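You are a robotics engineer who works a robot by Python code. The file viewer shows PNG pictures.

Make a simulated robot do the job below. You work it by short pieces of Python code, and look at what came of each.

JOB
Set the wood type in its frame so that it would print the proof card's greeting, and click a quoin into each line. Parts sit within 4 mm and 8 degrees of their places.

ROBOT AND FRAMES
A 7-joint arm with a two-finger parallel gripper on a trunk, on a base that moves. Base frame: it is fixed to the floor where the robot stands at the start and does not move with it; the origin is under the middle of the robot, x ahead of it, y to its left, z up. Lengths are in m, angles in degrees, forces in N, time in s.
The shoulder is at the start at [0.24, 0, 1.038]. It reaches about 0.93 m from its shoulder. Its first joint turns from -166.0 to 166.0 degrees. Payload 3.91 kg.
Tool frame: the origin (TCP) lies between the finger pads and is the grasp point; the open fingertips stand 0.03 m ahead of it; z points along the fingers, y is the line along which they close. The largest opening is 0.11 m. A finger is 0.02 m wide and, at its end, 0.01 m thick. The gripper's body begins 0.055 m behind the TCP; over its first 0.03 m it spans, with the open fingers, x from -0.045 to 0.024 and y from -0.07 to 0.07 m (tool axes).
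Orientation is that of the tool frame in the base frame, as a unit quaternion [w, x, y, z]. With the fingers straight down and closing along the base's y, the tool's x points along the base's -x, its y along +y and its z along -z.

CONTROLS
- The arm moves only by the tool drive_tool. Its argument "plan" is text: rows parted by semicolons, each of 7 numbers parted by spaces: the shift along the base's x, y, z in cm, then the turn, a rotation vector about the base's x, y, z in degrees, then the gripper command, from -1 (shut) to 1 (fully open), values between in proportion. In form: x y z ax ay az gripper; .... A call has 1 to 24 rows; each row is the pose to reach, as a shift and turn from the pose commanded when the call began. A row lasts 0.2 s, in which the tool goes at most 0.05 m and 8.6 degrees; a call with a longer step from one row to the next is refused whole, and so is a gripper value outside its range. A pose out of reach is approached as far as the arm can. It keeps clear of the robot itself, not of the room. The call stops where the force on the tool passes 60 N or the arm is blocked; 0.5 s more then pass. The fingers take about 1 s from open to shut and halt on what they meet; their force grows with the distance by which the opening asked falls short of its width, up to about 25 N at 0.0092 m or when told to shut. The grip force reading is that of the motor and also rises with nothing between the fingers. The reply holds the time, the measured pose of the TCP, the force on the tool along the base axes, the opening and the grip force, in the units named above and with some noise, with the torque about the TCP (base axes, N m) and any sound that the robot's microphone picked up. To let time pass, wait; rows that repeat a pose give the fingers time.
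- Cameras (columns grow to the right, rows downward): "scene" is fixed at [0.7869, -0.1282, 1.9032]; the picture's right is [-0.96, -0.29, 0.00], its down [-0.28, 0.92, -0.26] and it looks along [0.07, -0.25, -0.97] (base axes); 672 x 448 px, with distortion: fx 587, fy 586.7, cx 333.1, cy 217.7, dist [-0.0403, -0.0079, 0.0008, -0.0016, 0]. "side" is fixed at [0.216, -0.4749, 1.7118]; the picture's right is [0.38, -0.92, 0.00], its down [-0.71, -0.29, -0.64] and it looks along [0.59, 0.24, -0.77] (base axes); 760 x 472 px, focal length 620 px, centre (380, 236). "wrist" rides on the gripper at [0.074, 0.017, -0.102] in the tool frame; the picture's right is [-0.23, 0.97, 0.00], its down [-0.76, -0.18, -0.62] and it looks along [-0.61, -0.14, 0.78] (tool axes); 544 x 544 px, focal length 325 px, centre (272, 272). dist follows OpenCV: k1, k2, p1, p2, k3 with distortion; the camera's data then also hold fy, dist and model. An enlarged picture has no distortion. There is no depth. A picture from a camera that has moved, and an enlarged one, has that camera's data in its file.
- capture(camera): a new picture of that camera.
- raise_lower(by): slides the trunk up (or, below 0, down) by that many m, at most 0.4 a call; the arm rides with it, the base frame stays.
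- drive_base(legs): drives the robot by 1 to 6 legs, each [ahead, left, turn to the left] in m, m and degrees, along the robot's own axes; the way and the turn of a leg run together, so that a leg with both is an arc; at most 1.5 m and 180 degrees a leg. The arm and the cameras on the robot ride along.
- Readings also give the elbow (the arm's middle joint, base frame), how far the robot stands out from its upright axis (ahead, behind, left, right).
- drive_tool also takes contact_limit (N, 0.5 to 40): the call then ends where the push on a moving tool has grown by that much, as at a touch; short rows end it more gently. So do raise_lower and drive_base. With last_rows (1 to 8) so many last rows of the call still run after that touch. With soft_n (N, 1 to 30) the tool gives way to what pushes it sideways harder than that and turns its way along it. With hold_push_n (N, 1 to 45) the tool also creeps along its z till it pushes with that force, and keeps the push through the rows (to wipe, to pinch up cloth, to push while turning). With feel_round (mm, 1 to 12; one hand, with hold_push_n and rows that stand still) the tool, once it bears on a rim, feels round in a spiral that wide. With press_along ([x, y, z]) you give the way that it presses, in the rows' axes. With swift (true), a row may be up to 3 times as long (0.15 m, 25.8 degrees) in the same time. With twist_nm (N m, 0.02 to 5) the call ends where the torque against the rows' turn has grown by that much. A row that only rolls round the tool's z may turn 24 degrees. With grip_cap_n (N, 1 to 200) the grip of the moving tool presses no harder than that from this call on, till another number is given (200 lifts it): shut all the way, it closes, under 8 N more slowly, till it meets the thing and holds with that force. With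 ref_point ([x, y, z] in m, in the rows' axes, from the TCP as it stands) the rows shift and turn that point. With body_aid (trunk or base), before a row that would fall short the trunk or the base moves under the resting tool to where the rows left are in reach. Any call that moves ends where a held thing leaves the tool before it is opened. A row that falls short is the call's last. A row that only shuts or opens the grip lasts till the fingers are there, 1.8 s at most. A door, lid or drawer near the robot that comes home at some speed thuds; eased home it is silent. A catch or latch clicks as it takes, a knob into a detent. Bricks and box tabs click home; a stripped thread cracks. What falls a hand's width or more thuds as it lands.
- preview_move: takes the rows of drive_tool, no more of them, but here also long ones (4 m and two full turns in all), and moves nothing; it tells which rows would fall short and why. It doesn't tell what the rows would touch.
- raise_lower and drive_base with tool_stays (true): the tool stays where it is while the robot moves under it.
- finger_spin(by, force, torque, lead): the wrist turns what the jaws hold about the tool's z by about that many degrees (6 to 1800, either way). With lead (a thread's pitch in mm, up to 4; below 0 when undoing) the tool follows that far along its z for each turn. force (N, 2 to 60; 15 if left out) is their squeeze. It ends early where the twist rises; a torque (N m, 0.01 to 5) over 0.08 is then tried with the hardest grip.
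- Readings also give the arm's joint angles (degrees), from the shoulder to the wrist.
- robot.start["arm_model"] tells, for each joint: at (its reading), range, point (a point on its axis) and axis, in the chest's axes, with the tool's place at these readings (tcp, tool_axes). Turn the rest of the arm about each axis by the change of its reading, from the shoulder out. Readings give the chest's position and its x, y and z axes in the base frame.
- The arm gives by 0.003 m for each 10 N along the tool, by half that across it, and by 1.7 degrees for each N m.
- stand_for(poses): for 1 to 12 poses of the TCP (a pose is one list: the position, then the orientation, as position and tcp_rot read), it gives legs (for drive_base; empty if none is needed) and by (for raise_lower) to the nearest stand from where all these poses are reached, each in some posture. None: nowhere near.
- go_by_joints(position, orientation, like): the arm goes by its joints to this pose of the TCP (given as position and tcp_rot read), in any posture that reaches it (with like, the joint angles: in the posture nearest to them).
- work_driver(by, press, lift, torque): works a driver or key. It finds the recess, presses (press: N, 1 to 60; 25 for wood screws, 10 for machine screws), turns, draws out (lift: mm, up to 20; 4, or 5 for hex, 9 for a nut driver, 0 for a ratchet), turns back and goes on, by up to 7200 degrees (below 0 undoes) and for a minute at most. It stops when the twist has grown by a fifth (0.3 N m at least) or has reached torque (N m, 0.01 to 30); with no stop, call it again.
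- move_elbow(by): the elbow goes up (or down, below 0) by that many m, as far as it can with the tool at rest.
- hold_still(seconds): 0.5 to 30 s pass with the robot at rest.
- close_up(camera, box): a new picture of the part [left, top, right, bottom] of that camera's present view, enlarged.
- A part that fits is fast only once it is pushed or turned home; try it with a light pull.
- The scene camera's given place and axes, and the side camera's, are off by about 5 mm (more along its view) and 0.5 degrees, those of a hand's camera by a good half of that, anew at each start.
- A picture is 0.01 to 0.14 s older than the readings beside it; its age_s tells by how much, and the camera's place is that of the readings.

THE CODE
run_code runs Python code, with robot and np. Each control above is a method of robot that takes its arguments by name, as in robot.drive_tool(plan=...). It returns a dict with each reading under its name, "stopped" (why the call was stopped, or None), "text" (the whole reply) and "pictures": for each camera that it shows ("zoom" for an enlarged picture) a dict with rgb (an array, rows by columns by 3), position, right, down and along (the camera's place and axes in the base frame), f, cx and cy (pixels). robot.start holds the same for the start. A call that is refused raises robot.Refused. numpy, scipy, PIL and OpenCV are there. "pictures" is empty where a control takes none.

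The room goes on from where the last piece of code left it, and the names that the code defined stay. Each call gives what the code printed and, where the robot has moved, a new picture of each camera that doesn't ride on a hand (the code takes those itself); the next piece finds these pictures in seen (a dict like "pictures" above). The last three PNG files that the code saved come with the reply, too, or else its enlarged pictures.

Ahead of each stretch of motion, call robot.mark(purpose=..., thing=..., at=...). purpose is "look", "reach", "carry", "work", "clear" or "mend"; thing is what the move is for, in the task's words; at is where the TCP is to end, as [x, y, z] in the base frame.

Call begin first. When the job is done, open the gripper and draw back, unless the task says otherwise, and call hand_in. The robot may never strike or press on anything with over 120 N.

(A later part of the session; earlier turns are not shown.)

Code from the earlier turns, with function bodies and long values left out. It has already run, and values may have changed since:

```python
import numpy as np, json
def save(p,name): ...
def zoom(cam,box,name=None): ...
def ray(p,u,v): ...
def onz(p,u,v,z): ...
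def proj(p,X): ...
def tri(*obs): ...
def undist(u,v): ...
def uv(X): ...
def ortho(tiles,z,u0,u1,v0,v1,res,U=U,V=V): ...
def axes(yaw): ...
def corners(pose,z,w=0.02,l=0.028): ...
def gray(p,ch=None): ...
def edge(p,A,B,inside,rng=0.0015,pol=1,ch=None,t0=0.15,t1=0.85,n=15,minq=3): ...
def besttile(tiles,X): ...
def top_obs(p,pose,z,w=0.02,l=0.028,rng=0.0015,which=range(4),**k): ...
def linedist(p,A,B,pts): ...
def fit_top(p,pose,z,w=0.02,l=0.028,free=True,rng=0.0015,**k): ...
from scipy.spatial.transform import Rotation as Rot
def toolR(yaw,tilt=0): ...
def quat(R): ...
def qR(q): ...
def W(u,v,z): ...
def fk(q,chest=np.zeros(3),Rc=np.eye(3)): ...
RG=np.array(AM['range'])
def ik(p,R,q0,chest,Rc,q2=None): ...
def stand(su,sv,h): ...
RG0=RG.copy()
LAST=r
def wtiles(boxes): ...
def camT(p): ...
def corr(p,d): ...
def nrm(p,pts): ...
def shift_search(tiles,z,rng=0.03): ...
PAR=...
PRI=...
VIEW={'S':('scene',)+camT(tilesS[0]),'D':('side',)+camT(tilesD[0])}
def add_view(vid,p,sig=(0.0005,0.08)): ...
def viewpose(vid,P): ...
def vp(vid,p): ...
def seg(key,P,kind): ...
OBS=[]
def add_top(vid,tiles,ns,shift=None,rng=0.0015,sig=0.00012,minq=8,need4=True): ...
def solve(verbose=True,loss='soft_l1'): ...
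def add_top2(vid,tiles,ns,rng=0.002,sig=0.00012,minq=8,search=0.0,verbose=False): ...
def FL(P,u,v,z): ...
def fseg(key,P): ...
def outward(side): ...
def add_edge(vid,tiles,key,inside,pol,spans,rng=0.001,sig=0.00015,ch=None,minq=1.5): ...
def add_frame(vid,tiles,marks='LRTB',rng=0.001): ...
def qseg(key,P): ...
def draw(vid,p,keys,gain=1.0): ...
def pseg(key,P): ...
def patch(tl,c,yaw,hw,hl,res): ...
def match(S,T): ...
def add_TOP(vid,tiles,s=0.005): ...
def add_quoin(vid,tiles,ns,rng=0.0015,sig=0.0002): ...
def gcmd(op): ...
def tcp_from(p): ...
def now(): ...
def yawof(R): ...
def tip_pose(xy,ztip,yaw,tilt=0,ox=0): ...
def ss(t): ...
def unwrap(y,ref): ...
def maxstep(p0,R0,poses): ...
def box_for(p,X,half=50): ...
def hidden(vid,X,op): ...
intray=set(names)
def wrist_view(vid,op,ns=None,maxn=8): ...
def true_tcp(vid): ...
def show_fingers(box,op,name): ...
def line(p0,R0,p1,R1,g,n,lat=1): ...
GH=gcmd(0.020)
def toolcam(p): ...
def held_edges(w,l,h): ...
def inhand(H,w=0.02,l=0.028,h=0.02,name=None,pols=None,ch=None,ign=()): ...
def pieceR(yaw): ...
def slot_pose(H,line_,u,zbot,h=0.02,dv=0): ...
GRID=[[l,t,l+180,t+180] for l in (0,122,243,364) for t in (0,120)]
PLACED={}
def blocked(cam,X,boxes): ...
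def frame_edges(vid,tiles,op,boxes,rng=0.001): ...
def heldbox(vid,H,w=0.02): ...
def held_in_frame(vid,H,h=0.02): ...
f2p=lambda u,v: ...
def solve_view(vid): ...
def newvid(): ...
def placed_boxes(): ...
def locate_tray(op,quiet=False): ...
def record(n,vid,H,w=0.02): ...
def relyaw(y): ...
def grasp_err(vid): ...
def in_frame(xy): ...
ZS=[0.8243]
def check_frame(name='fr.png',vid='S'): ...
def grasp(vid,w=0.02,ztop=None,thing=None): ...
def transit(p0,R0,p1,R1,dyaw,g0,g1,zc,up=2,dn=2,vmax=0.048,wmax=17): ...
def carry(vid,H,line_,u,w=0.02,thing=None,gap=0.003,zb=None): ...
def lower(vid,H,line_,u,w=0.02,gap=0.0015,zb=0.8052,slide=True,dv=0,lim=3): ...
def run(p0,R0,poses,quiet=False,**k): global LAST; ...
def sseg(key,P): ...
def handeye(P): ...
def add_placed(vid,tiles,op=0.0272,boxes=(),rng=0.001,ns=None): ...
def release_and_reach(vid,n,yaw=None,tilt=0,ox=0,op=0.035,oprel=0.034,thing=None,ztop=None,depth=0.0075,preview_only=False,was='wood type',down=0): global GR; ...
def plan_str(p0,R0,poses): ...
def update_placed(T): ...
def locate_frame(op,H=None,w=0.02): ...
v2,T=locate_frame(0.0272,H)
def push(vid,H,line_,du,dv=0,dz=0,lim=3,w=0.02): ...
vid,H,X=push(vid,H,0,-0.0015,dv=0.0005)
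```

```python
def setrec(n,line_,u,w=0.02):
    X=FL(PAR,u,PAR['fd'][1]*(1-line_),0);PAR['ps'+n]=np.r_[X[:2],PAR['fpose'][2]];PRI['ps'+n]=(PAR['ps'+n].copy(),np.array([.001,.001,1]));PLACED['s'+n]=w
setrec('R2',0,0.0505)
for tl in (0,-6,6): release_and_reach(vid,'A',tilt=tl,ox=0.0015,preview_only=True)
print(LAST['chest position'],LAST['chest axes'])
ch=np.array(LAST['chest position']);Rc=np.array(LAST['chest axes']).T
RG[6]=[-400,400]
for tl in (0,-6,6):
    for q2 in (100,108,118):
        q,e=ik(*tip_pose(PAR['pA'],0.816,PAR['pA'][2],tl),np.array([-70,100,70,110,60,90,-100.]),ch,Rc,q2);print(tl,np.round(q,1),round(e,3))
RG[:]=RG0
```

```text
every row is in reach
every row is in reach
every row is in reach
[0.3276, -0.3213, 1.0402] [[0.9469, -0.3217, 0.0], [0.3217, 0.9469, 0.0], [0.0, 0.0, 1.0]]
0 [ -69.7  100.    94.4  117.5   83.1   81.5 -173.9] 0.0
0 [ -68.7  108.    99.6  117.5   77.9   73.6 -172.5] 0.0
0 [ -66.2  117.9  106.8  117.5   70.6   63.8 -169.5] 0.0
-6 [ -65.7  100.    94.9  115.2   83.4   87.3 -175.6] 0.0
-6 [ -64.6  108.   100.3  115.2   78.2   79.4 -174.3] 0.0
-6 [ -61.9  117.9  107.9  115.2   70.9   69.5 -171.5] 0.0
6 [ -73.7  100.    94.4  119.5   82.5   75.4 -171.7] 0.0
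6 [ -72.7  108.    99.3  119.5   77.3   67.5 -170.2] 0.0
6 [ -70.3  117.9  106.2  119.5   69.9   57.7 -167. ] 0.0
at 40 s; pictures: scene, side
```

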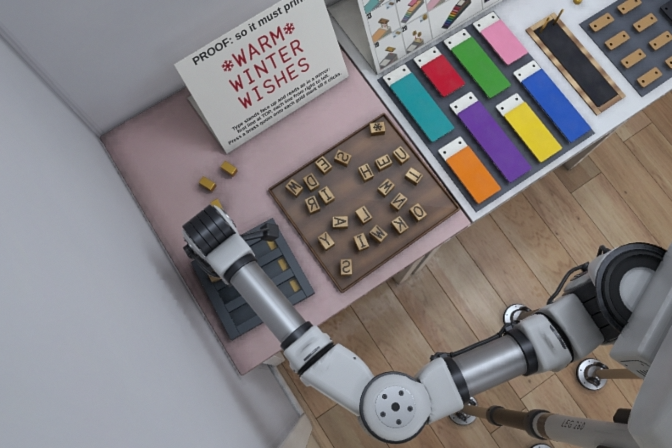

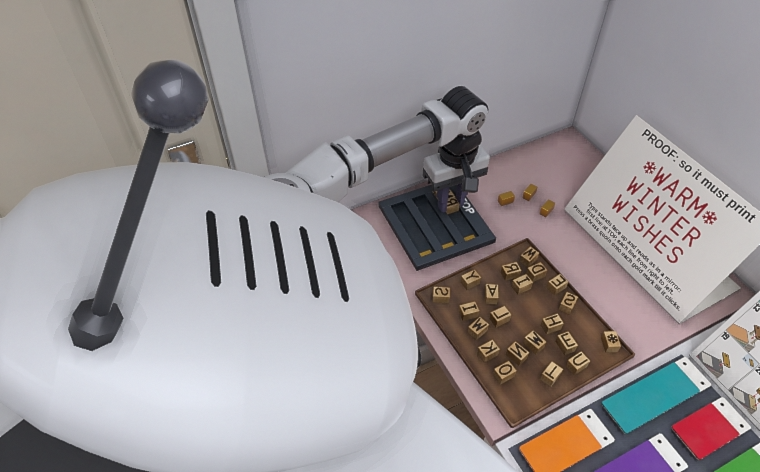

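```python
r=release_and_reach(vid,'A',yaw=PAR['pA'][2]-3,tilt=4,ox=0.0012,depth=0.0072)
if r:
    vid=locate_tray(0.035);grasp_err(vid);T=check_frame();update_placed(T);zoom('wrist',[150,90,390,330],'w1')
```

```text
['mean force: [-0.12, -0.06, 0.19]']
t 46.5 stop None F [ 0.6 -0.6  0.9] open 0.0342 grip 0.0 q [ -72.  109.   98.  119.   75.   71. -167.] elbow [-0.38  0.54  1.15]
view 16 ['I2', 'W3', 'K', 'N', 'O'] (20, 0.07370971695056804) [ 0.3  -0.89 -0.67] [-0.04  0.06 -0.  ]
tip from piece (right,up,z) mm [ 2.95 -0.86 11.11] yaw -0.08
TOP shift mm [-0.   -0.03] 1.0
X2 u10.2 v-0.3 a-0.0 (4,0.1) | M u30.2 v0.6 a-0.4 (3,0.0) | R2 u50.6 v0.3 a-0.4 (4,0.3) |
at 47 s; pictures: scene, side, fr.png, w1.png
```

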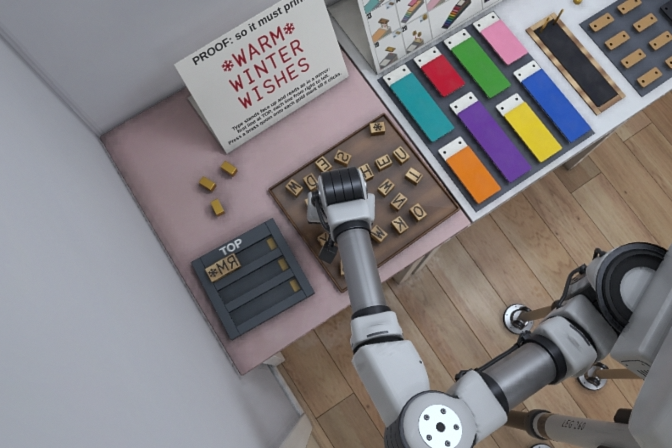

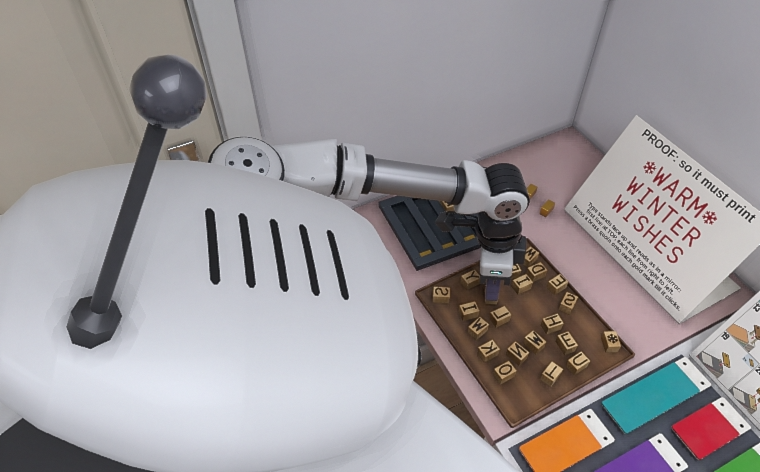

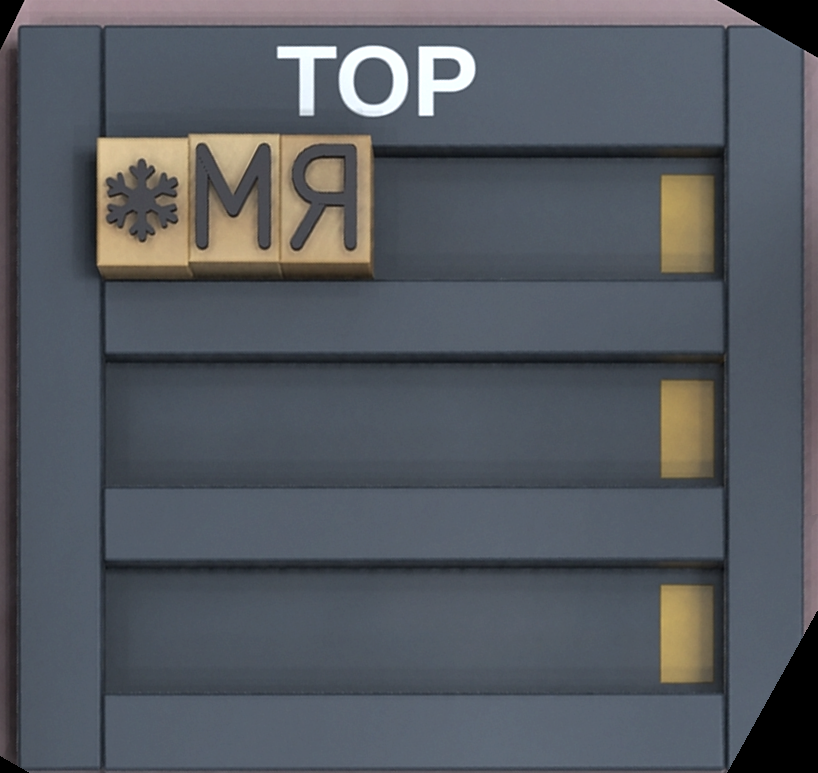

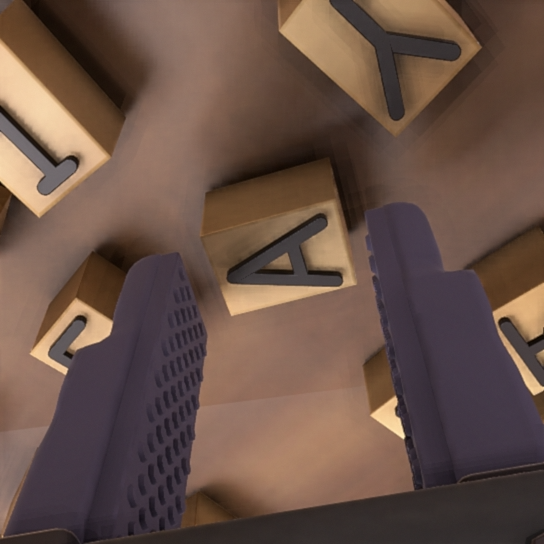

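```python
def lower(vid,H,line_,u,w=0.02,gap=0.0015,zb=0.8047,over=0.001,dv=0.0001,lim=3):
    pt,Rt=true_tcp(vid);z0=held_in_frame(vid,H)[0][2];zr=PAR['fd'][7]
    zs=[z0-0.3*(z0-zr-0.001),zr+0.0012,zr-0.003,zb+0.002,zb]
    poses=[slot_pose(H,line_,u+gap,z,dv=dv)+(GH,) for z in zs]
    if over is not None: poses+=[slot_pose(H,line_,uu,zb,dv=dv)+(GH,) for uu in (u+0.0002,u-over)]
    r=run(pt,Rt,poses,contact_limit=lim)
    v,T=locate_frame(0.0272,H,w);H=inhand(H,w=w,ign=('tl',));X,a=held_in_frame(v,H);print('  set: u %.2f dv %.2f zb %.2f'%(X[0]*1000,(X[1]-PAR['fd'][1]*(1-line_))*1000,X[2]*1000),a.round(2))
    return v,H,X
vid,H=grasp(vid)
if vid:
    vid,H=carry(vid,H,0,0.0704)
    zoom('wrist',[170,90,370,290],'w1')
```

```text
t 48.8 stop None F [-0.3 -0.4 -0.3] open 0.0272 grip 17.0 q [ -72.  108.  100.  119.   78.   69. -168.] elbow [-0.38  0.55  1.14]
view 17 ['I2', 'W3'] (8, 0.030704001214126975) [-0.34 -0.98  0.15] [ 0.04  0.02 -0.03]
  grasp err [-0.52  0.37  0.51]
in hand: shift [-0.25  0.01  0.91] rot [-0.17  0.36 -0.54] [('tr', 20), ('tl', 65), ('br', 36), ('v1', 31), ('v2', 40)] res 1.0 tool xyz [-1.82 -0.1  22.52]
t 54.0 stop None F [ 0.2  0.3 -0.2] open 0.0271 grip 17.2 q [-67.  94.  91.  86.  89.  88.  94.] elbow [-0.4   0.57  1.06]
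  view 18 TOP 0.42 24 0.68 [-0.56  0.32  0.52] [-0.04  0.06 -0.16]
in hand: shift [0.16 0.04 0.09] rot [-0.05  0.14 -0.14] [('tr', 30), ('tl', 90), ('br', 65), ('v1', 74), ('v2', 94)] res 0.4 tool xyz [-1.66 -0.14 22.43]
  hover: u 74.89 dv 0.75 zb 816.31 [ 0.34 -0.01  0.3 ]
at 54 s; pictures: scene, side, h.png, w1.png
```

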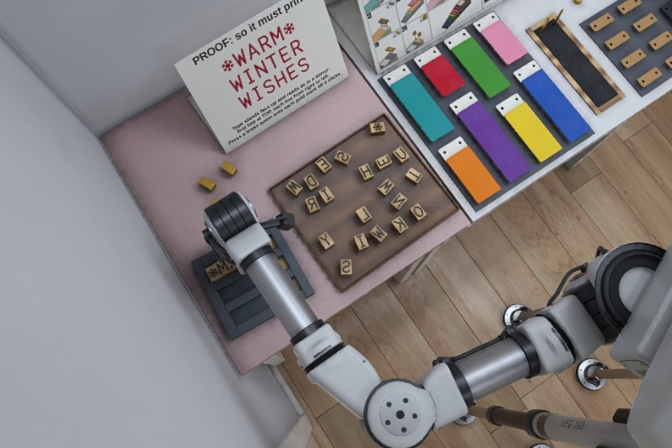

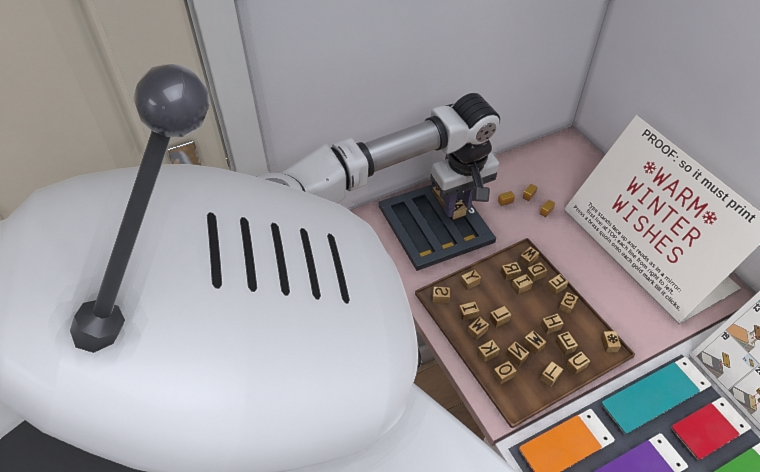

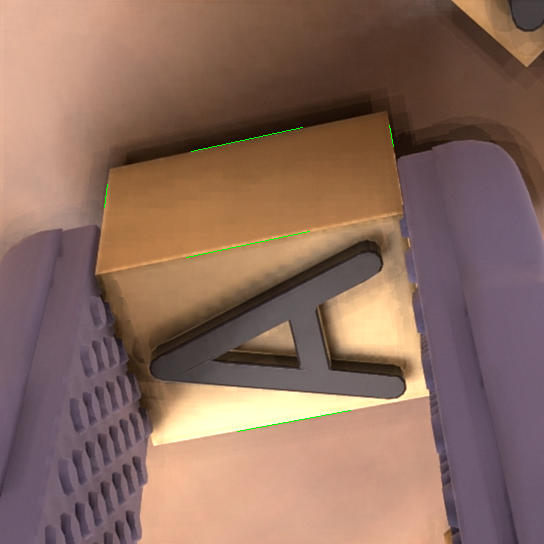

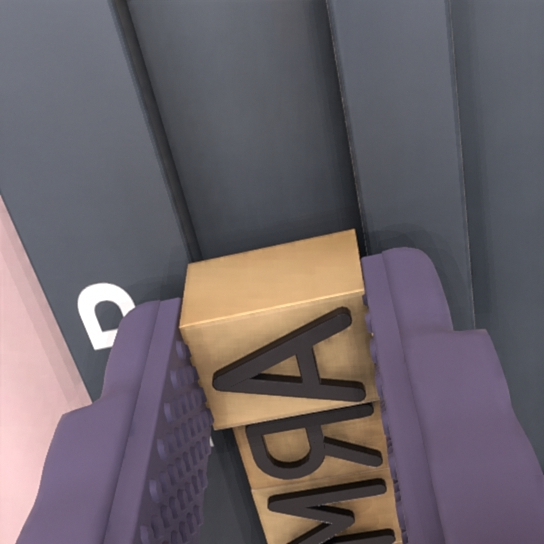

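```python
# earlier sightings of set pieces are stale once a later piece has pushed them
OBS[:]=[o for o in OBS if o[1][0]!='stop' or o[0]==vid]
for v in list(VIEW):
    if VIEW[v][0]=='wrist' and not any(o[0]==v for o in OBS): del VIEW[v],PAR['v'+v],PRI['v'+v]
add_placed('S',[zoom('scene',[190,220,302,294.67])],ns=['sX2','sM'])
rr,sd=solve()
for o,r_ in zip(OBS,rr):
    if o[0]==vid: print(o[1],r_.round(2))
print(PAR['fd']*1000,PAR['zs'],sd['zs'],PAR['foff']);H=inhand(H);print(held_in_frame(vid,H))
```

```text
S n 156 med mm 0.033 max 0.52 
D n 168 med mm 0.035 max 0.79 
0 n 60 med mm 0.024 max 0.11 [ 0.47 -0.01  0.39 -0.02 -0.01 -0.01]
1 n 20 med mm 0.024 max 0.13 [-0.78 -1.56 -0.65  0.1  -0.12  0.06]
2 n 8 med mm 0.019 max 0.22 [ 0.44 -0.19  0.7   0.04 -0.01  0.02]
3 n 15 med mm 0.028 max 0.15 [ 0.1   0.25  0.07 -0.01  0.01  0.01]
4 n 13 med mm 0.051 max 0.16 [-0.16 -0.22  0.03  0.03  0.01 -0.05]
5 n 12 med mm 0.034 max 0.21 [ 0.9  -0.43 -0.82  0.02  0.03  0.1 ]
6 n 28 med mm 0.019 max 0.17 [ 0.19  0.9  -0.21  0.06  0.04  0.01]
7 n 16 med mm 0.014 max 0.04 [-0.06 -0.44  0.2   0.04  0.02 -0.03]
8 n 18 med mm 0.036 max 0.39 [ 0.13  0.61 -0.36 -0.08  0.01  0.05]
9 n 14 med mm 0.051 max 0.3 [-0.93  0.31  0.52 -0.04 -0.08  0.02]
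10 n 16 med mm 0.017 max 0.06 [-0.15  0.19 -1.44  0.04  0.08 -0.15]
11 n 8 med mm 0.026 max 0.16 [-0.01 -0.43  0.48 -0.   -0.05  0.02]
13 n 18 med mm 0.067 max 0.42 [ 1.05  0.84 -0.31 -0.03  0.02  0.03]
14 n 11 med mm 0.022 max 0.41 [ 0.25 -0.23  0.15  0.   -0.01  0.02]
15 n 11 med mm 0.049 max 0.41 [-0.7   0.54 -0.72 -0.01 -0.05 -0.02]
16 n 20 med mm 0.014 max 0.06 [ 0.2  -0.55 -0.28 -0.02  0.04  0.01]
17 n 8 med mm 0.013 max 0.03 [-0.45 -0.69  0.51  0.03  0.01 -0.01]
18 n 24 med mm 0.04 max 0.64 [-0.62  0.27  0.59 -0.04  0.05 -0.1 ]
scene [-1.3938 -3.631   4.794 ] [ 0.0418  0.3233 -0.2077] sd [1.52 1.64 1.07] [0.08 0.08 0.06]
side [ 1.1082  1.5357 -0.5572] [-0.1239 -0.6887 -0.2423] sd [1.04 1.07 1.13] [0.05 0.05 0.05]
wrist [-0.4579  2.8457  7.739 ] [ 0.1404 -0.1151 -0.0787] sd [0.23 0.51 0.59] [0.05 0.06 0.06]
zt [0.8233] [0.0008] ht [0.0195] bias [-0.0496  0.1245  0.105 ] fw [0.0097 0.0298] finger res [-0.4 -0.1 -0.6  0.3  0.4 -0.2  0.7  0.7]
('f', 'out', 'T') [ 0.01 -0.01]
('f', 'out', 'T') [-0.01 -0.04]
('f', 'out', 'T') [-0.04 -0.08]
('f', 'slot', 'T', 0) [0.14 0.11]
('f', 'slot', 'T', 0) [-0.51 -0.64]
('f', 'mark', 'T', 0) [0.03 0.04]
('f', 'mark', 'T', 1) [0.06 0.05]
('f', 'out', 'B') [-0.02 -0.03]
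('f', 'mark', 'B', 0) [0.08 0.07]
('f', 'slot', 'B', 1) [-0.1   0.02]
('f', 'slot', 'B', 1) [ 0.01 -0.01]
('f', 'slot', 'B', 1) [-0.03 -0.05]
('f', 'slot', 'B', 1) [-0.08 -0.16]
('f', 'slot', 'B', 1) [-0.16 -0.2 ]
('f', 'slot', 'B', 2) [0.09 0.08]
('f', 'slot', 'B', 2) [0.06 0.  ]
('f', 'slot', 'B', 2) [-0.01 -0.03]
('f', 'slot', 'B', 2) [-0.08 -0.11]
('f', 'mark', 'L', 0) [-0.01 -0.02]
('f', 'mark', 'L', 1) [-0.02 -0.03]
('f', 'mark', 'L', 2) [-0.   -0.01]
('f', 'mark', 'R', 0) [0.06 0.05]
('stop', 'sM', 0) [ 0.03 -0.04]
('stop', 'sR2', 0) [-0.   -0.01]
[139.5781  46.0458  14.9321 -18.2572 156.405   87.6921 -77.8694 813.0558 802.9977 124.6901 136.658   11.0079] [0.8242] [0.0012] [-0.0012 -0.0002  0.0003]
in hand: shift [0.07 0.01 0.07] rot [-0.01  0.08 -0.03] [('tr', 30), ('tl', 89), ('br', 66), ('v1', 74), ('v2', 94)] res 0.5 tool xyz [-1.59 -0.15 22.35]
(array([0.075 , 0.0468, 0.8163]), array([0.2984, 0.0787, 0.191 ]))
at 54 s; pictures: 306_zoom.png, 307_zoom.png
```

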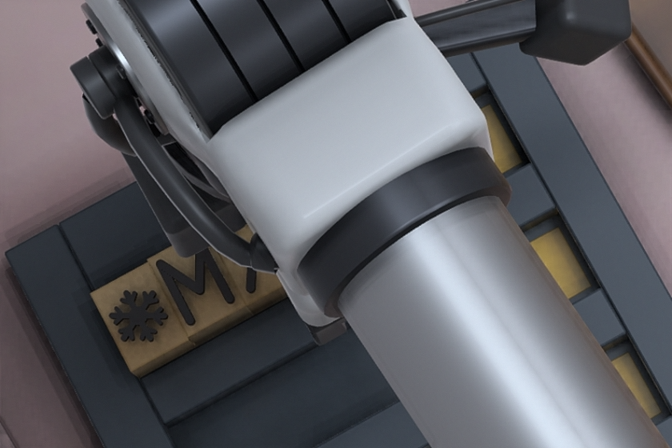

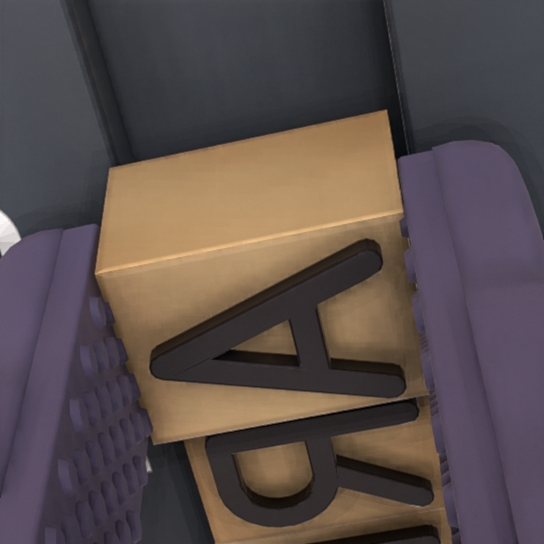

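```python
vid,H,X=lower(vid,H,0,0.0704,zb=0.8045)
zoom('wrist',[170,110,370,310],'w1')
```

```text
t 55.6 stop None F [ 0.7 -0.9 -0.6] open 0.0271 grip 16.7 q [-66.  94.  92.  85.  90.  88.  95.] elbow [-0.4   0.58  1.06]
  view 19 TOP 0.47 17 0.15 [-0.36 -0.35 -0.  ] [ 0.    0.08 -0.08]
in hand: shift [ 0.14 -0.01  0.04] rot [0.02 0.61 0.04] [('tr', 24), ('br', 31), ('v1', 30), ('v2', 65)] res 0.5 tool xyz [-1.46 -0.14 22.3 ]
  set: u 70.33 dv 0.31 zb 805.19 [-0.16  0.74 -0.24]
at 56 s; pictures: scene, side, w1.png
```

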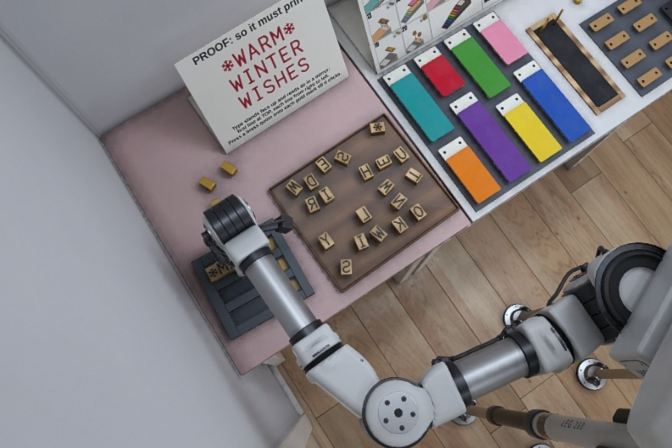

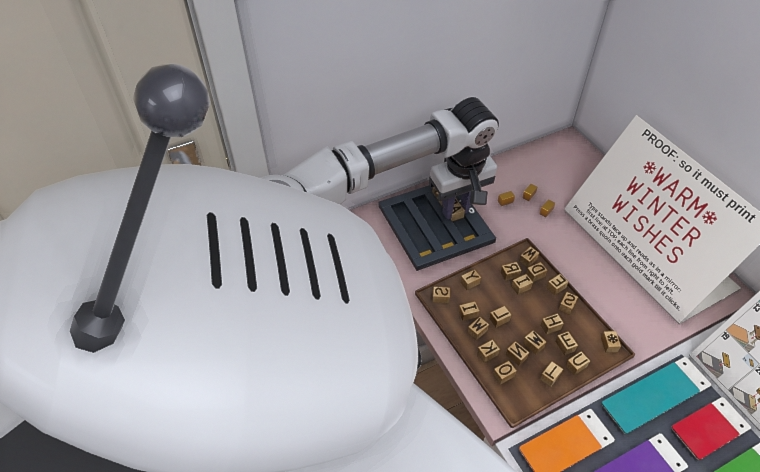

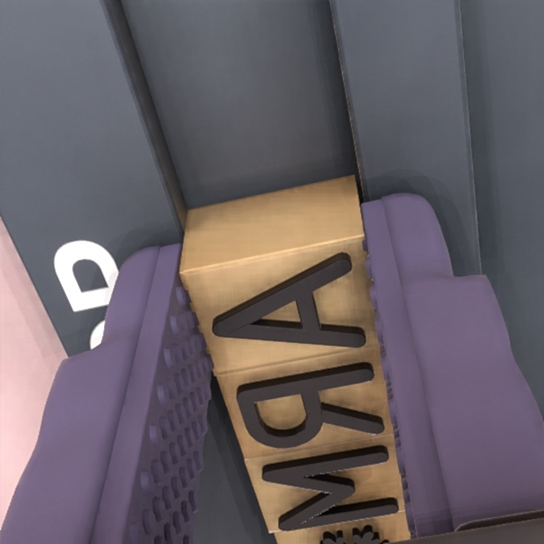

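```python
def polydist(A,B):
    best=-1
    for Pq in (A,B):
        for i in range(4):
            e=Pq[(i+1)%4]-Pq[i];nn=np.array([-e[1],e[0]])/np.linalg.norm(e)
            a,b=A@nn,B@nn;best=max(best,b.min()-a.max(),a.min()-b.max())
    return best
def clearance(n,yaw=None,ox=0.0015,op=0.035,oy=0,present=None):
    P=PAR['p'+n];yaw=P[2] if yaw is None else yaw;r_,u_=axes(yaw);out=[]
    for s in (1,-1):
        c=P[:2]+(r_*ox+u_*(oy+s*(op/2+0.005)))[:2];Fp=corners([c[0],c[1],yaw],0,0.02,0.01)[:,:2]
        out.append(min((round(polydist(Fp,corners(PAR['p'+m],0)[:,:2])*1000,1),m) for m in (present or intray) if m!=n))
    return out
pres=set(intray)
for n in ['W1','X1','R1','E1','T','N','I2','W3','S2','H','E2','S1','I1','W2']:
    print(n,round(relyaw(PAR['p'+n][2])),[(float(a),b) for a,b in clearance(n,present=pres)]);pres.discard(n)
pres=set(intray)-{'W1','X1','R1','E1','T','N','H'}
for ox in (0.0015,0.005,0.008,0.010,0.012):
    print(ox,'E2',[(float(a),b) for a,b in clearance('E2',ox=ox,op=0.0315,present=pres)],'I1',[(float(a),b) for a,b in clearance('I1',ox=ox,op=0.0315,present=pres)])
for ox in (0.0015,0,-0.001): print('R1',clearance('R1',ox=ox,op=0.033,present=pres),'W3',clearance('W3',ox=ox,op=0.033,present=pres))
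```

```text
W1 201 [(4.7, 'R1'), (21.1, 'D')]
X1 69 [(54.5, 'S1'), (38.0, 'U')]
R1 -6 [(0.0, 'D'), (14.4, 'I1')]
E1 12 [(20.4, 'D'), (15.8, 'I1')]
T 205 [(31.4, 'O'), (5.9, 'U')]
N -70 [(17.4, 'O'), (6.5, 'K')]
I2 -7 [(7.3, 'L'), (21.1, 'W3')]
W3 19 [(2.5, 'L'), (15.8, 'K')]
S2 -28 [(21.3, 'Y'), (58.7, 'Y')]
H -3 [(12.9, 'S1'), (9.5, 'W2')]
E2 -91 [(-1.8, 'U'), (23.2, 'W2')]
S1 35 [(47.7, 'D'), (60.8, 'U')]
I1 4 [(-3.2, 'D'), (30.7, 'L')]
W2 107 [(30.3, 'L'), (30.5, 'U')]
0.0015 E2 [(-0.1, 'U'), (22.7, 'W2')] I1 [(-1.4, 'D'), (32.4, 'L')]
0.005 E2 [(0.5, 'U'), (19.4, 'W2')] I1 [(-1.4, 'D'), (32.4, 'L')]
0.008 E2 [(1.1, 'U'), (16.5, 'W2')] I1 [(-1.4, 'D'), (32.4, 'L')]
0.01 E2 [(1.4, 'U'), (14.6, 'W2')] I1 [(-0.1, 'D'), (32.4, 'L')]
0.012 E2 [(1.8, 'U'), (12.7, 'W2')] I1 [(1.9, 'D'), (32.4, 'L')]
R1 [(np.float64(1.0), 'D'), (np.float64(14.2), 'I1')] W3 [(np.float64(3.5), 'L'), (np.float64(16.0), 'K')]
R1 [(np.float64(1.0), 'D'), (np.float64(15.7), 'I1')] W3 [(np.float64(3.9), 'L'), (np.float64(17.5), 'K')]
R1 [(np.float64(1.0), 'D'), (np.float64(16.7), 'I1')] W3 [(np.float64(4.1), 'L'), (np.float64(18.5), 'K')]
at 56 s; pictures: none, as the robot has not moved
```

```python
def fetch(vid,n,line_,u,oy=0,**k):
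    k.setdefault('ox',0.0015)
    r=release_and_reach(vid,n,**k)
    if not r or r['stopped']: return None,None
    GR['oy']=oy
    v=locate_tray(GR['op']);grasp_err(v);T=check_frame();update_placed(T)
    pt,Rt=true_tcp(v);tip=pt+0.03*Rt[:,2]
    if sum(o[0]==v for o in OBS)<8 or np.linalg.norm(tip[:2]-PAR['p'+n][:2]-axes(PAR['p'+n][2]+GR['dyaw'])[0][:2]*GR['ox'])>0.004: print('CHECK');return v,None
    v2,H=grasp(v)
    if v2 is None or not 0.026<LAST['opening']<0.0285: print('CHECK grasp');return v2,None
    return carry(v2,H,line_,u)
setrec('A',0,0.0703)
vid,H=fetch(vid,'W1',0,0.0903)
zoom('wrist',[170,90,370,290],'w1')
```

```text
['mean force: [-1.23, -0.1, -0.15]']
t 61.1 stop None F [ 0.3 -0.7  0.3] open 0.0342 grip 0.1 q [ -55.  100.   95.   93.   80.   84. -123.] elbow [-0.38  0.64  1.1 ]
view 20 ['W1', 'L'] (8, 0.33062243857003143) [-0.77 -1.52 -0.09] [-0.06  0.1  -0.13]
tip from piece (right,up,z) mm [ 4.08 -1.28 11.5 ] yaw 0.02
TOP shift mm [-0.01 -0.01] 0.99
X2 u10.2 v-0.3 a0.0 (4,0.1) | M u30.2 v0.5 a0.0 (3,0.0) | R2 u50.5 v0.5 a-0.0 (4,0.4) | A u70.9 v0.3 a0.3 (4,0.1) | 
t 63.1 stop None F [-0.1  0.6  0.6] open 0.0274 grip 17.2 q [ -55.   98.   97.   94.   82.   83. -123.] elbow [-0.38  0.64  1.09]
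Traceback (most recent call last):
  File "code31", line 21, in grasp
    intray.discard(n);v=locate_tray(0.0272);pt,Rt=true_tcp(v);print('  grasp err',(uv(pt-p1)*1000).round(2))
                        ~~~~~~~~~~~^^^^^^^^
  File "code30", line 3, in locate_tray
    vid=newvid();got,cand=wrist_view(vid,op);k=solve_view(vid)
                                               ~~~~~~~~~~^^^^^
  File "code28", line 11, in solve_view
    s=least_squares(res,PAR['v'+vid],x_scale=.001,loss='soft_l1',f_scale=2);PAR['v'+vid]=s.x
  File "code28", line 9, in res
    P=dict(PAR);P['v'+vid]=x;R,t=viewpose(vid,P);n=np.cross(A-t,B-t);n/=np.linalg.norm(n,axis=1)[:,None];dep=((A+B)/2-t)@R[:,2]
                                                            ~^~
ValueError: operands could not be broadcast together with shapes (0,) (3,)
at 63 s; pictures: scene, side, fr.png
```

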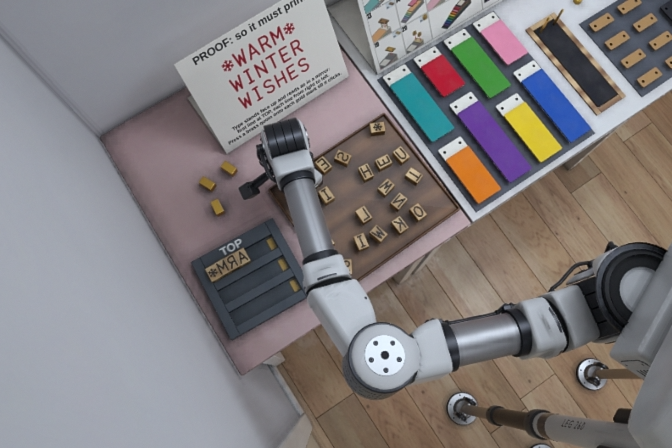

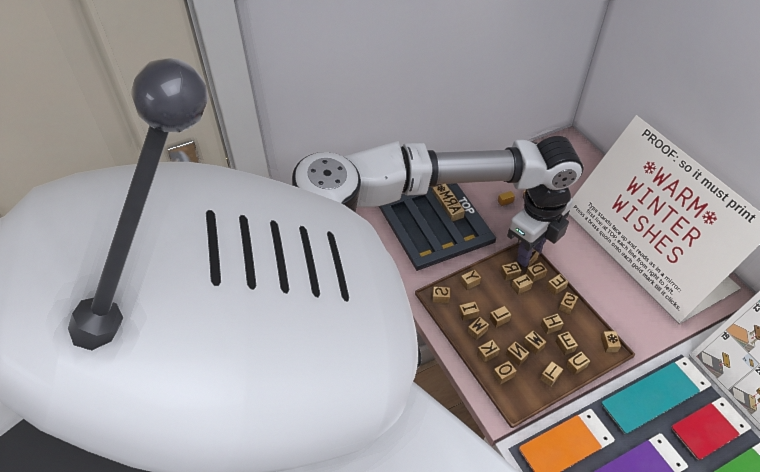

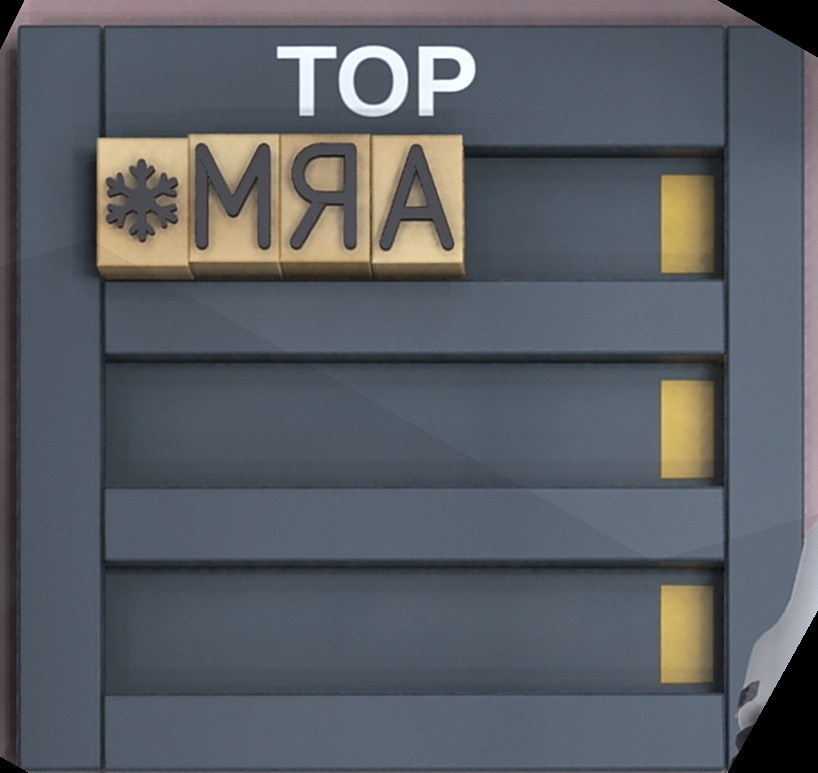

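```python
_solve_view=solve_view
def solve_view(vid):
    return _solve_view(vid) if any(o[0]==vid for o in OBS) else (0,0.0)
def view_at(p,R):
    """a pseudo view: the tool is taken to be at (p,R)"""
    v=newvid();Rh,th_=handeye(PAR);Rc_=R@Rh;tc=p+R@th_;d=PAR['wrist'];Rn=Rc_@Rot.from_rotvec(d[3:]).as_matrix().T
    VIEW[v]=('wrist',Rn,tc-Rn@d[:3]);PAR['v'+v]=np.zeros(6);PRI['v'+v]=(np.zeros(6),np.r_[[.0008]*3,[.002]*3]);return v
def grasp_target(ztop=None):
    P=PAR['p'+GR['n']];yaw=P[2]+GR['dyaw'];ztop=PAR['zt'][0] if ztop is None else ztop
    p1,R1=tip_pose(P,ztop-GR['depth'],yaw,GR['tilt'],GR['ox']);return p1+axes(yaw)[1]*GR.get('oy',0),R1
def after_grasp(w=0.02,ztop=None):
    p1,R1=grasp_target(ztop);n=GR['n'];P=PAR['p'+n];ztop=PAR['zt'][0] if ztop is None else ztop
    intray.discard(n);v=locate_tray(0.0272) if w>0.019 else None
    if v is None or sum(o[0]==v for o in OBS)<8: v=view_at(p1,R1)
    pt,Rt=true_tcp(v);print('  grasp err',(uv(pt-p1)*1000).round(2))
    t=Rt.T@(np.r_[P[:2],ztop]-pt);t[1]=-0.0001
    H=inhand((Rt.T@pieceR(yawof(Rt)),t),w=w,name='h.png');return v,H
def grasp(vid,w=0.02,ztop=None):
    pt,Rt=true_tcp(vid);p1,R1=grasp_target(ztop)
    r=run(pt,Rt,line(pt,Rt,p1,R1,gcmd(GR['op']),3)+[(p1,R1,GH)],contact_limit=5)
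    if r['stopped']: return None,None
    return after_grasp(w,ztop)
vid,H=after_grasp()
vid,H=carry(vid,H,0,0.0905)
zoom('wrist',[170,90,370,290],'w1')
```

```text
view 22 [] (0, 0.0) [0. 0. 0.] [0. 0. 0.]
  grasp err [ 0.  0. -0.]
in hand: shift [0.42 0.03 0.74] rot [ 0.09  0.09 -0.  ] [('tr', 18), ('tl', 89), ('br', 41), ('v1', 58), ('v2', 62)] res 0.7 tool xyz [-1.08 -0.13 21.76]
t 67.8 stop None F [-0.  -0.6 -0.1] open 0.0274 grip 17.6 q [-67.  93.  89.  87.  87.  91.  94.] elbow [-0.4   0.57  1.06]
  view 24 TOP 0.36 22 0.58 [0.23 0.75 0.95] [-0.08  0.09 -0.11]
in hand: shift [ 0.07 -0.02  0.08] rot [0.05 0.1  0.04] [('tr', 28), ('tl', 40), ('br', 64), ('v1', 70), ('v2', 93)] res 0.4 tool xyz [-1.01 -0.11 21.68]
  hover: u 95.59 dv 0.39 zb 818.88 [ 0.23 -0.04  0.17]
at 68 s; pictures: scene, side, h.png, w1.png
```

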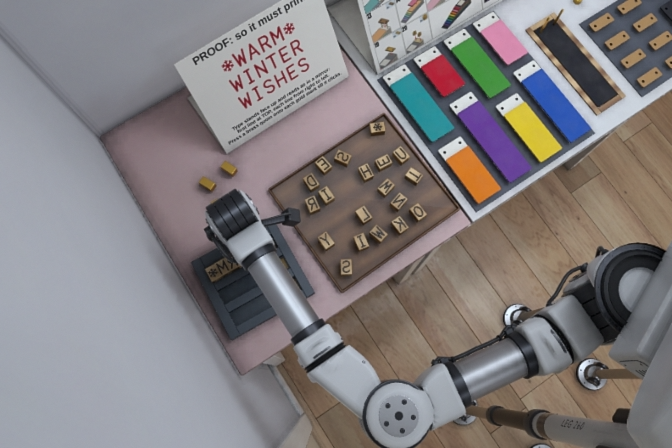

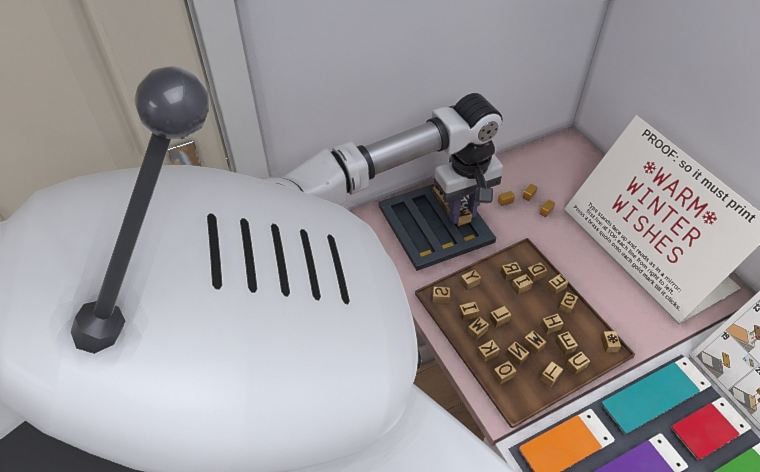

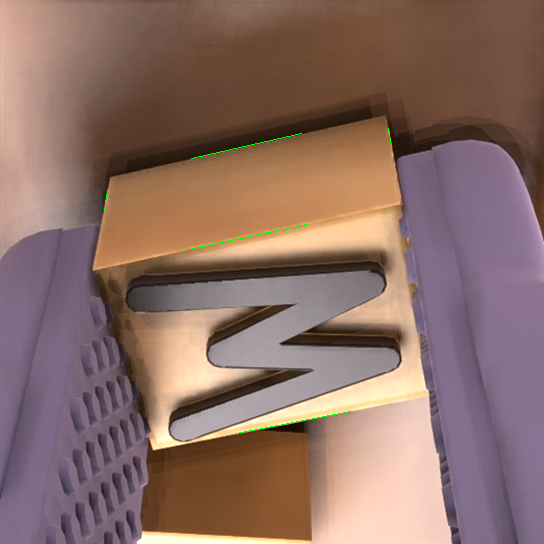

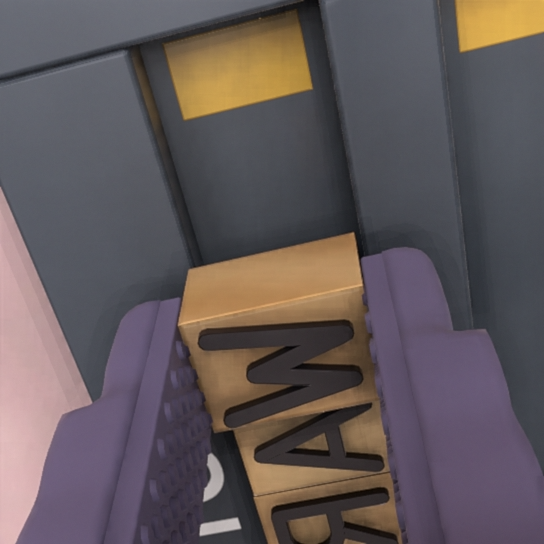

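```python
def seated(X,line_,u): return abs(X[0]-u)<0.0009 and X[2]<0.8066 and abs(X[1]-PAR['fd'][1]*(1-line_))<0.0012
vid,H,X=lower(vid,H,0,0.0904,zb=0.8045,over=0.0012)
zoom('wrist',[170,110,370,310],'w1')
if seated(X,0,0.0904):
    setrec('W1',0,0.0904)
    vid,H=fetch(vid,'X1',0,0.1104)
    zoom('wrist',[170,90,370,290],'w2')
```

```text
t 70.0 stop stopped in row 7: the force on the tool changed by as much as was asked; th F [-0.3  0.7  0. ] open 0.0274 grip 17.6 q [-67.  92.  90.  86.  88.  90.  95.] elbow [-0.4   0.57  1.05]
  view 25 TOP 0.35 20 0.4 [ 0.35 -0.37 -0.23] [-0.02  0.03 -0.05]
in hand: shift [ 0.14 -0.01  0.07] rot [0.   0.59 0.03] [('tr', 24), ('br', 26), ('v1', 30), ('v2', 62)] res 0.5 tool xyz [-0.87 -0.1  21.6 ]
  set: u 91.12 dv 0.18 zb 804.98 [0.13 0.5  0.24]
    ['mean force: [0.14, 0.23, 0.52]']
t 73.6 stop None F [-1.3  0.3  0.3] open 0.0342 grip 0.0 q [-39.  98.  92. 105.  82.  86. -20.] elbow [-0.34  0.74  1.08]
view 26 ['X1'] (4, 0.0805480338898786) [-1.43  0.66  0.39] [-0.02 -0.07 -0.03]
tip from piece (right,up,z) mm [1.87 0.06 9.78] yaw -0.19
TOP shift mm [-0.01 -0.  ] 0.99
X2 u10.2 v-0.3 a0.0 (4,0.1) | M u30.1 v0.5 a0.1 (3,0.0) | R2 u50.5 v0.5 a-0.0 (4,0.4) | A u70.6 v0.3 a0.1 (4,0.3) | W1 u91.1 v0.3 a0.3 (4,0.0) | 
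CHECK
at 74 s; pictures: scene, side, w1.png, fr.png, w2.png
```

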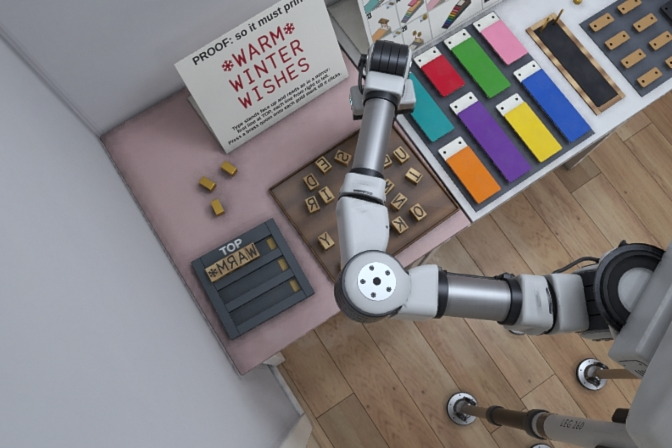

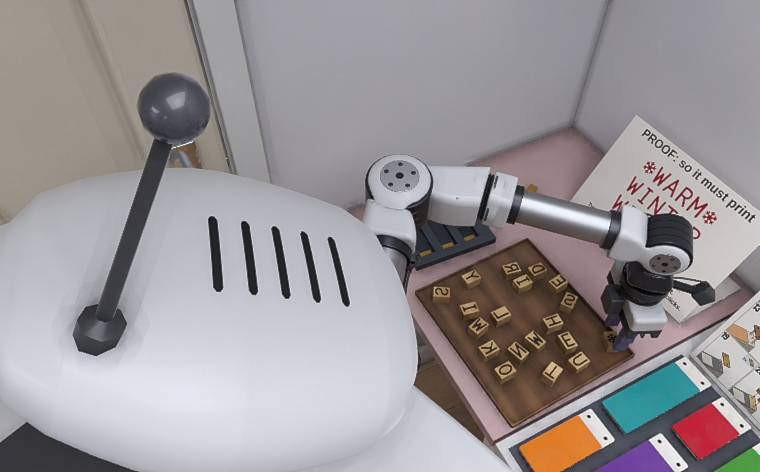

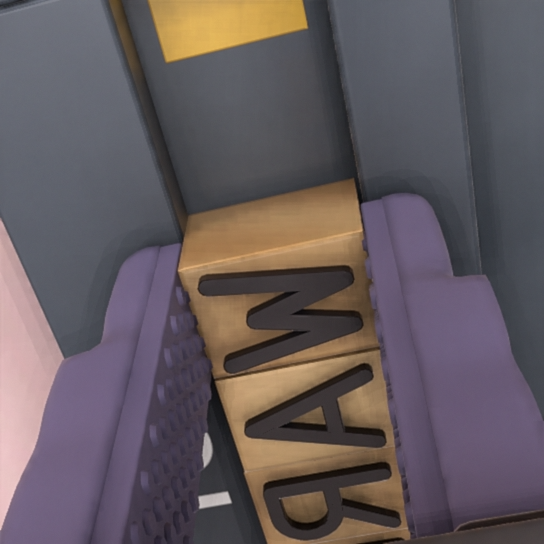

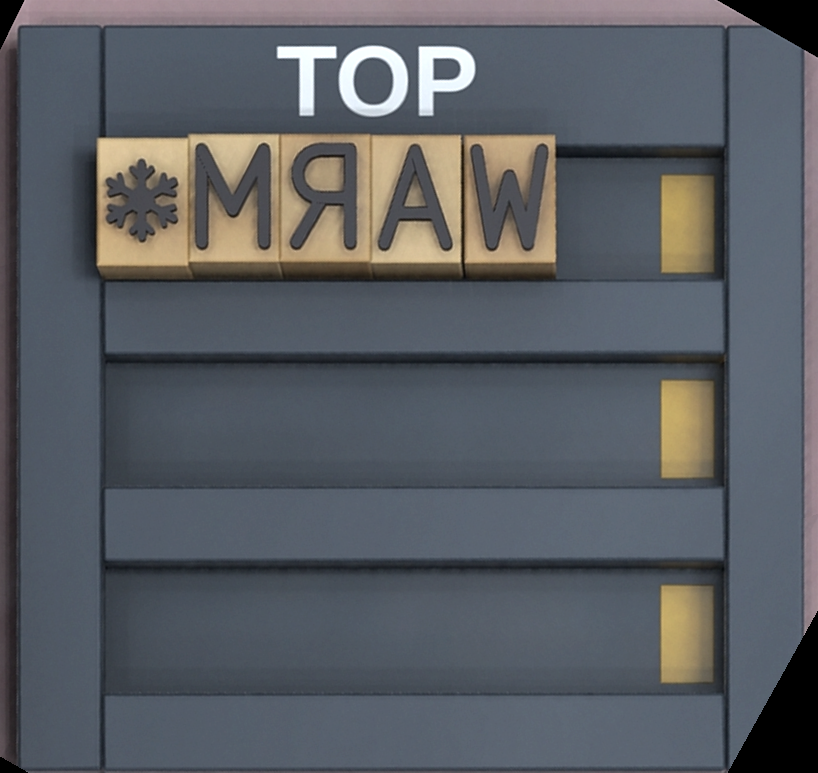

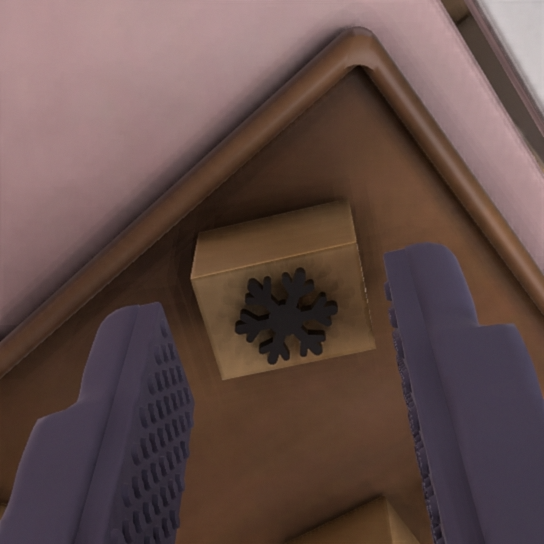

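```python
def fetch(vid,n,line_,u,oy=0,**k):
    k.setdefault('ox',0.0015)
    r=release_and_reach(vid,n,**k)
    if not r or r['stopped']: return None,None
    GR['oy']=oy
    v=locate_tray(GR['op']);grasp_err(v);T=check_frame();update_placed(T)
    pt,Rt=true_tcp(v);tip=pt+0.03*Rt[:,2]
    if sum(o[0]==v for o in OBS)<4 or np.linalg.norm(tip[:2]-PAR['p'+n][:2]-axes(PAR['p'+n][2]+GR['dyaw'])[0][:2]*GR['ox'])>0.004: print('CHECK');return v,None
    v2,H=grasp(v)
    if v2 is None or not 0.026<LAST['opening']<0.0285: print('CHECK grasp');return v2,None
    return carry(v2,H,line_,u)
vid,H=grasp(vid)
if vid:
    vid,H=carry(vid,H,0,0.111)
    zoom('wrist',[170,90,370,290],'w1')
```

```text
t 75.9 stop None F [ 0.1 -0.5  0. ] open 0.0273 grip 17.6 q [-39.  97.  93. 105.  84.  85. -20.] elbow [-0.34  0.74  1.08]
view 27 [] (0, 0.0) [0. 0. 0.] [0. 0. 0.]
  grasp err [ 0.  0. -0.]
in hand: shift [-0.15  0.09  1.35] rot [ 0.11  0.04 -0.  ] [('tr', 60), ('tl', 37), ('br', 39), ('v1', 80), ('v2', 66)] res 0.7 tool xyz [-1.65 -0.19 21.15]
t 79.3 stop None F [-0.2 -0.7 -0.5] open 0.0273 grip 17.9 q [-67.  93.  89.  91.  87.  91.  91.] elbow [-0.4   0.57  1.06]
  view 29 TOP 0.4 19 0.35 [-0.05 -0.37 -0.21] [-0.01  0.08 -0.07]
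in hand: shift [ 0.21 -0.04  0.22] rot [0.04 0.44 0.02] [('tr', 26), ('tl', 59), ('br', 65), ('v1', 67), ('v2', 94)] res 0.6 tool xyz [-1.44 -0.15 20.93]
  hover: u 114.29 dv -1.04 zb 818.46 [0.09 0.46 0.03]
at 79 s; pictures: scene, side, h.png, w1.png
```

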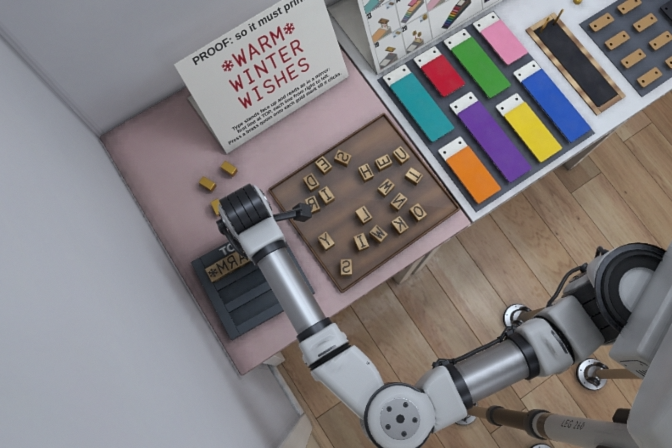

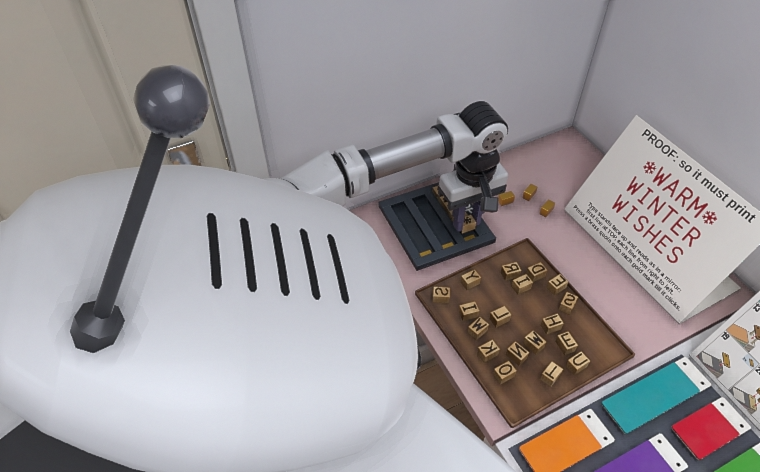

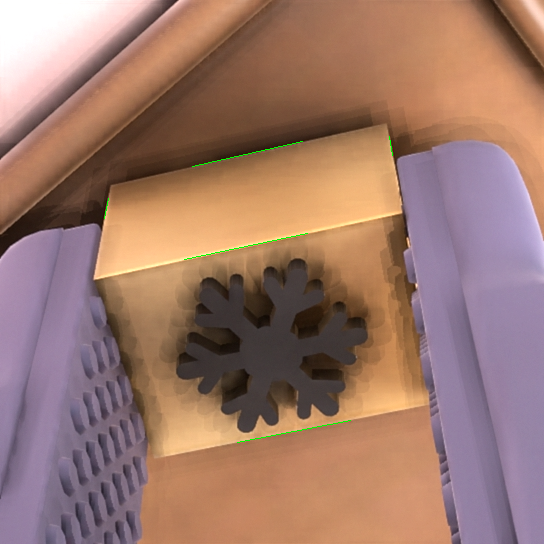

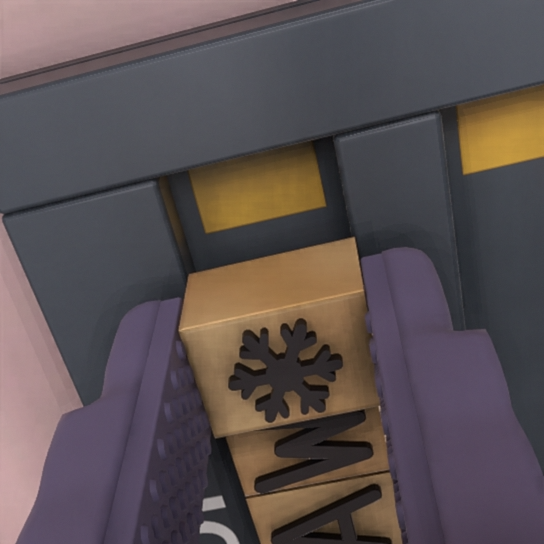

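```python
vid,H,X=lower(vid,H,0,0.1104,gap=0.0022,zb=0.8047,over=0.0008,lim=5)
zoom('wrist',[170,110,370,310],'w1')
```

```text
t 81.0 stop None F [ 1.2 -0.5  1.1] open 0.0273 grip 17.6 q [-67.  92.  90.  90.  88.  90.  92.] elbow [-0.4   0.57  1.05]
  view 30 TOP 0.25 15 0.42 [-0.21  0.05  0.34] [-0.04  0.02 -0.09]
in hand: shift [ 0.05 -0.02 -0.  ] rot [0.03 0.32 0.05] [('tr', 24), ('br', 29), ('v1', 27), ('v2', 69)] res 0.3 tool xyz [-1.39 -0.13 20.93]
  set: u 110.88 dv 0.41 zb 805.01 [-0.12  0.32  0.  ]
at 81 s; pictures: scene, side, w1.png
```

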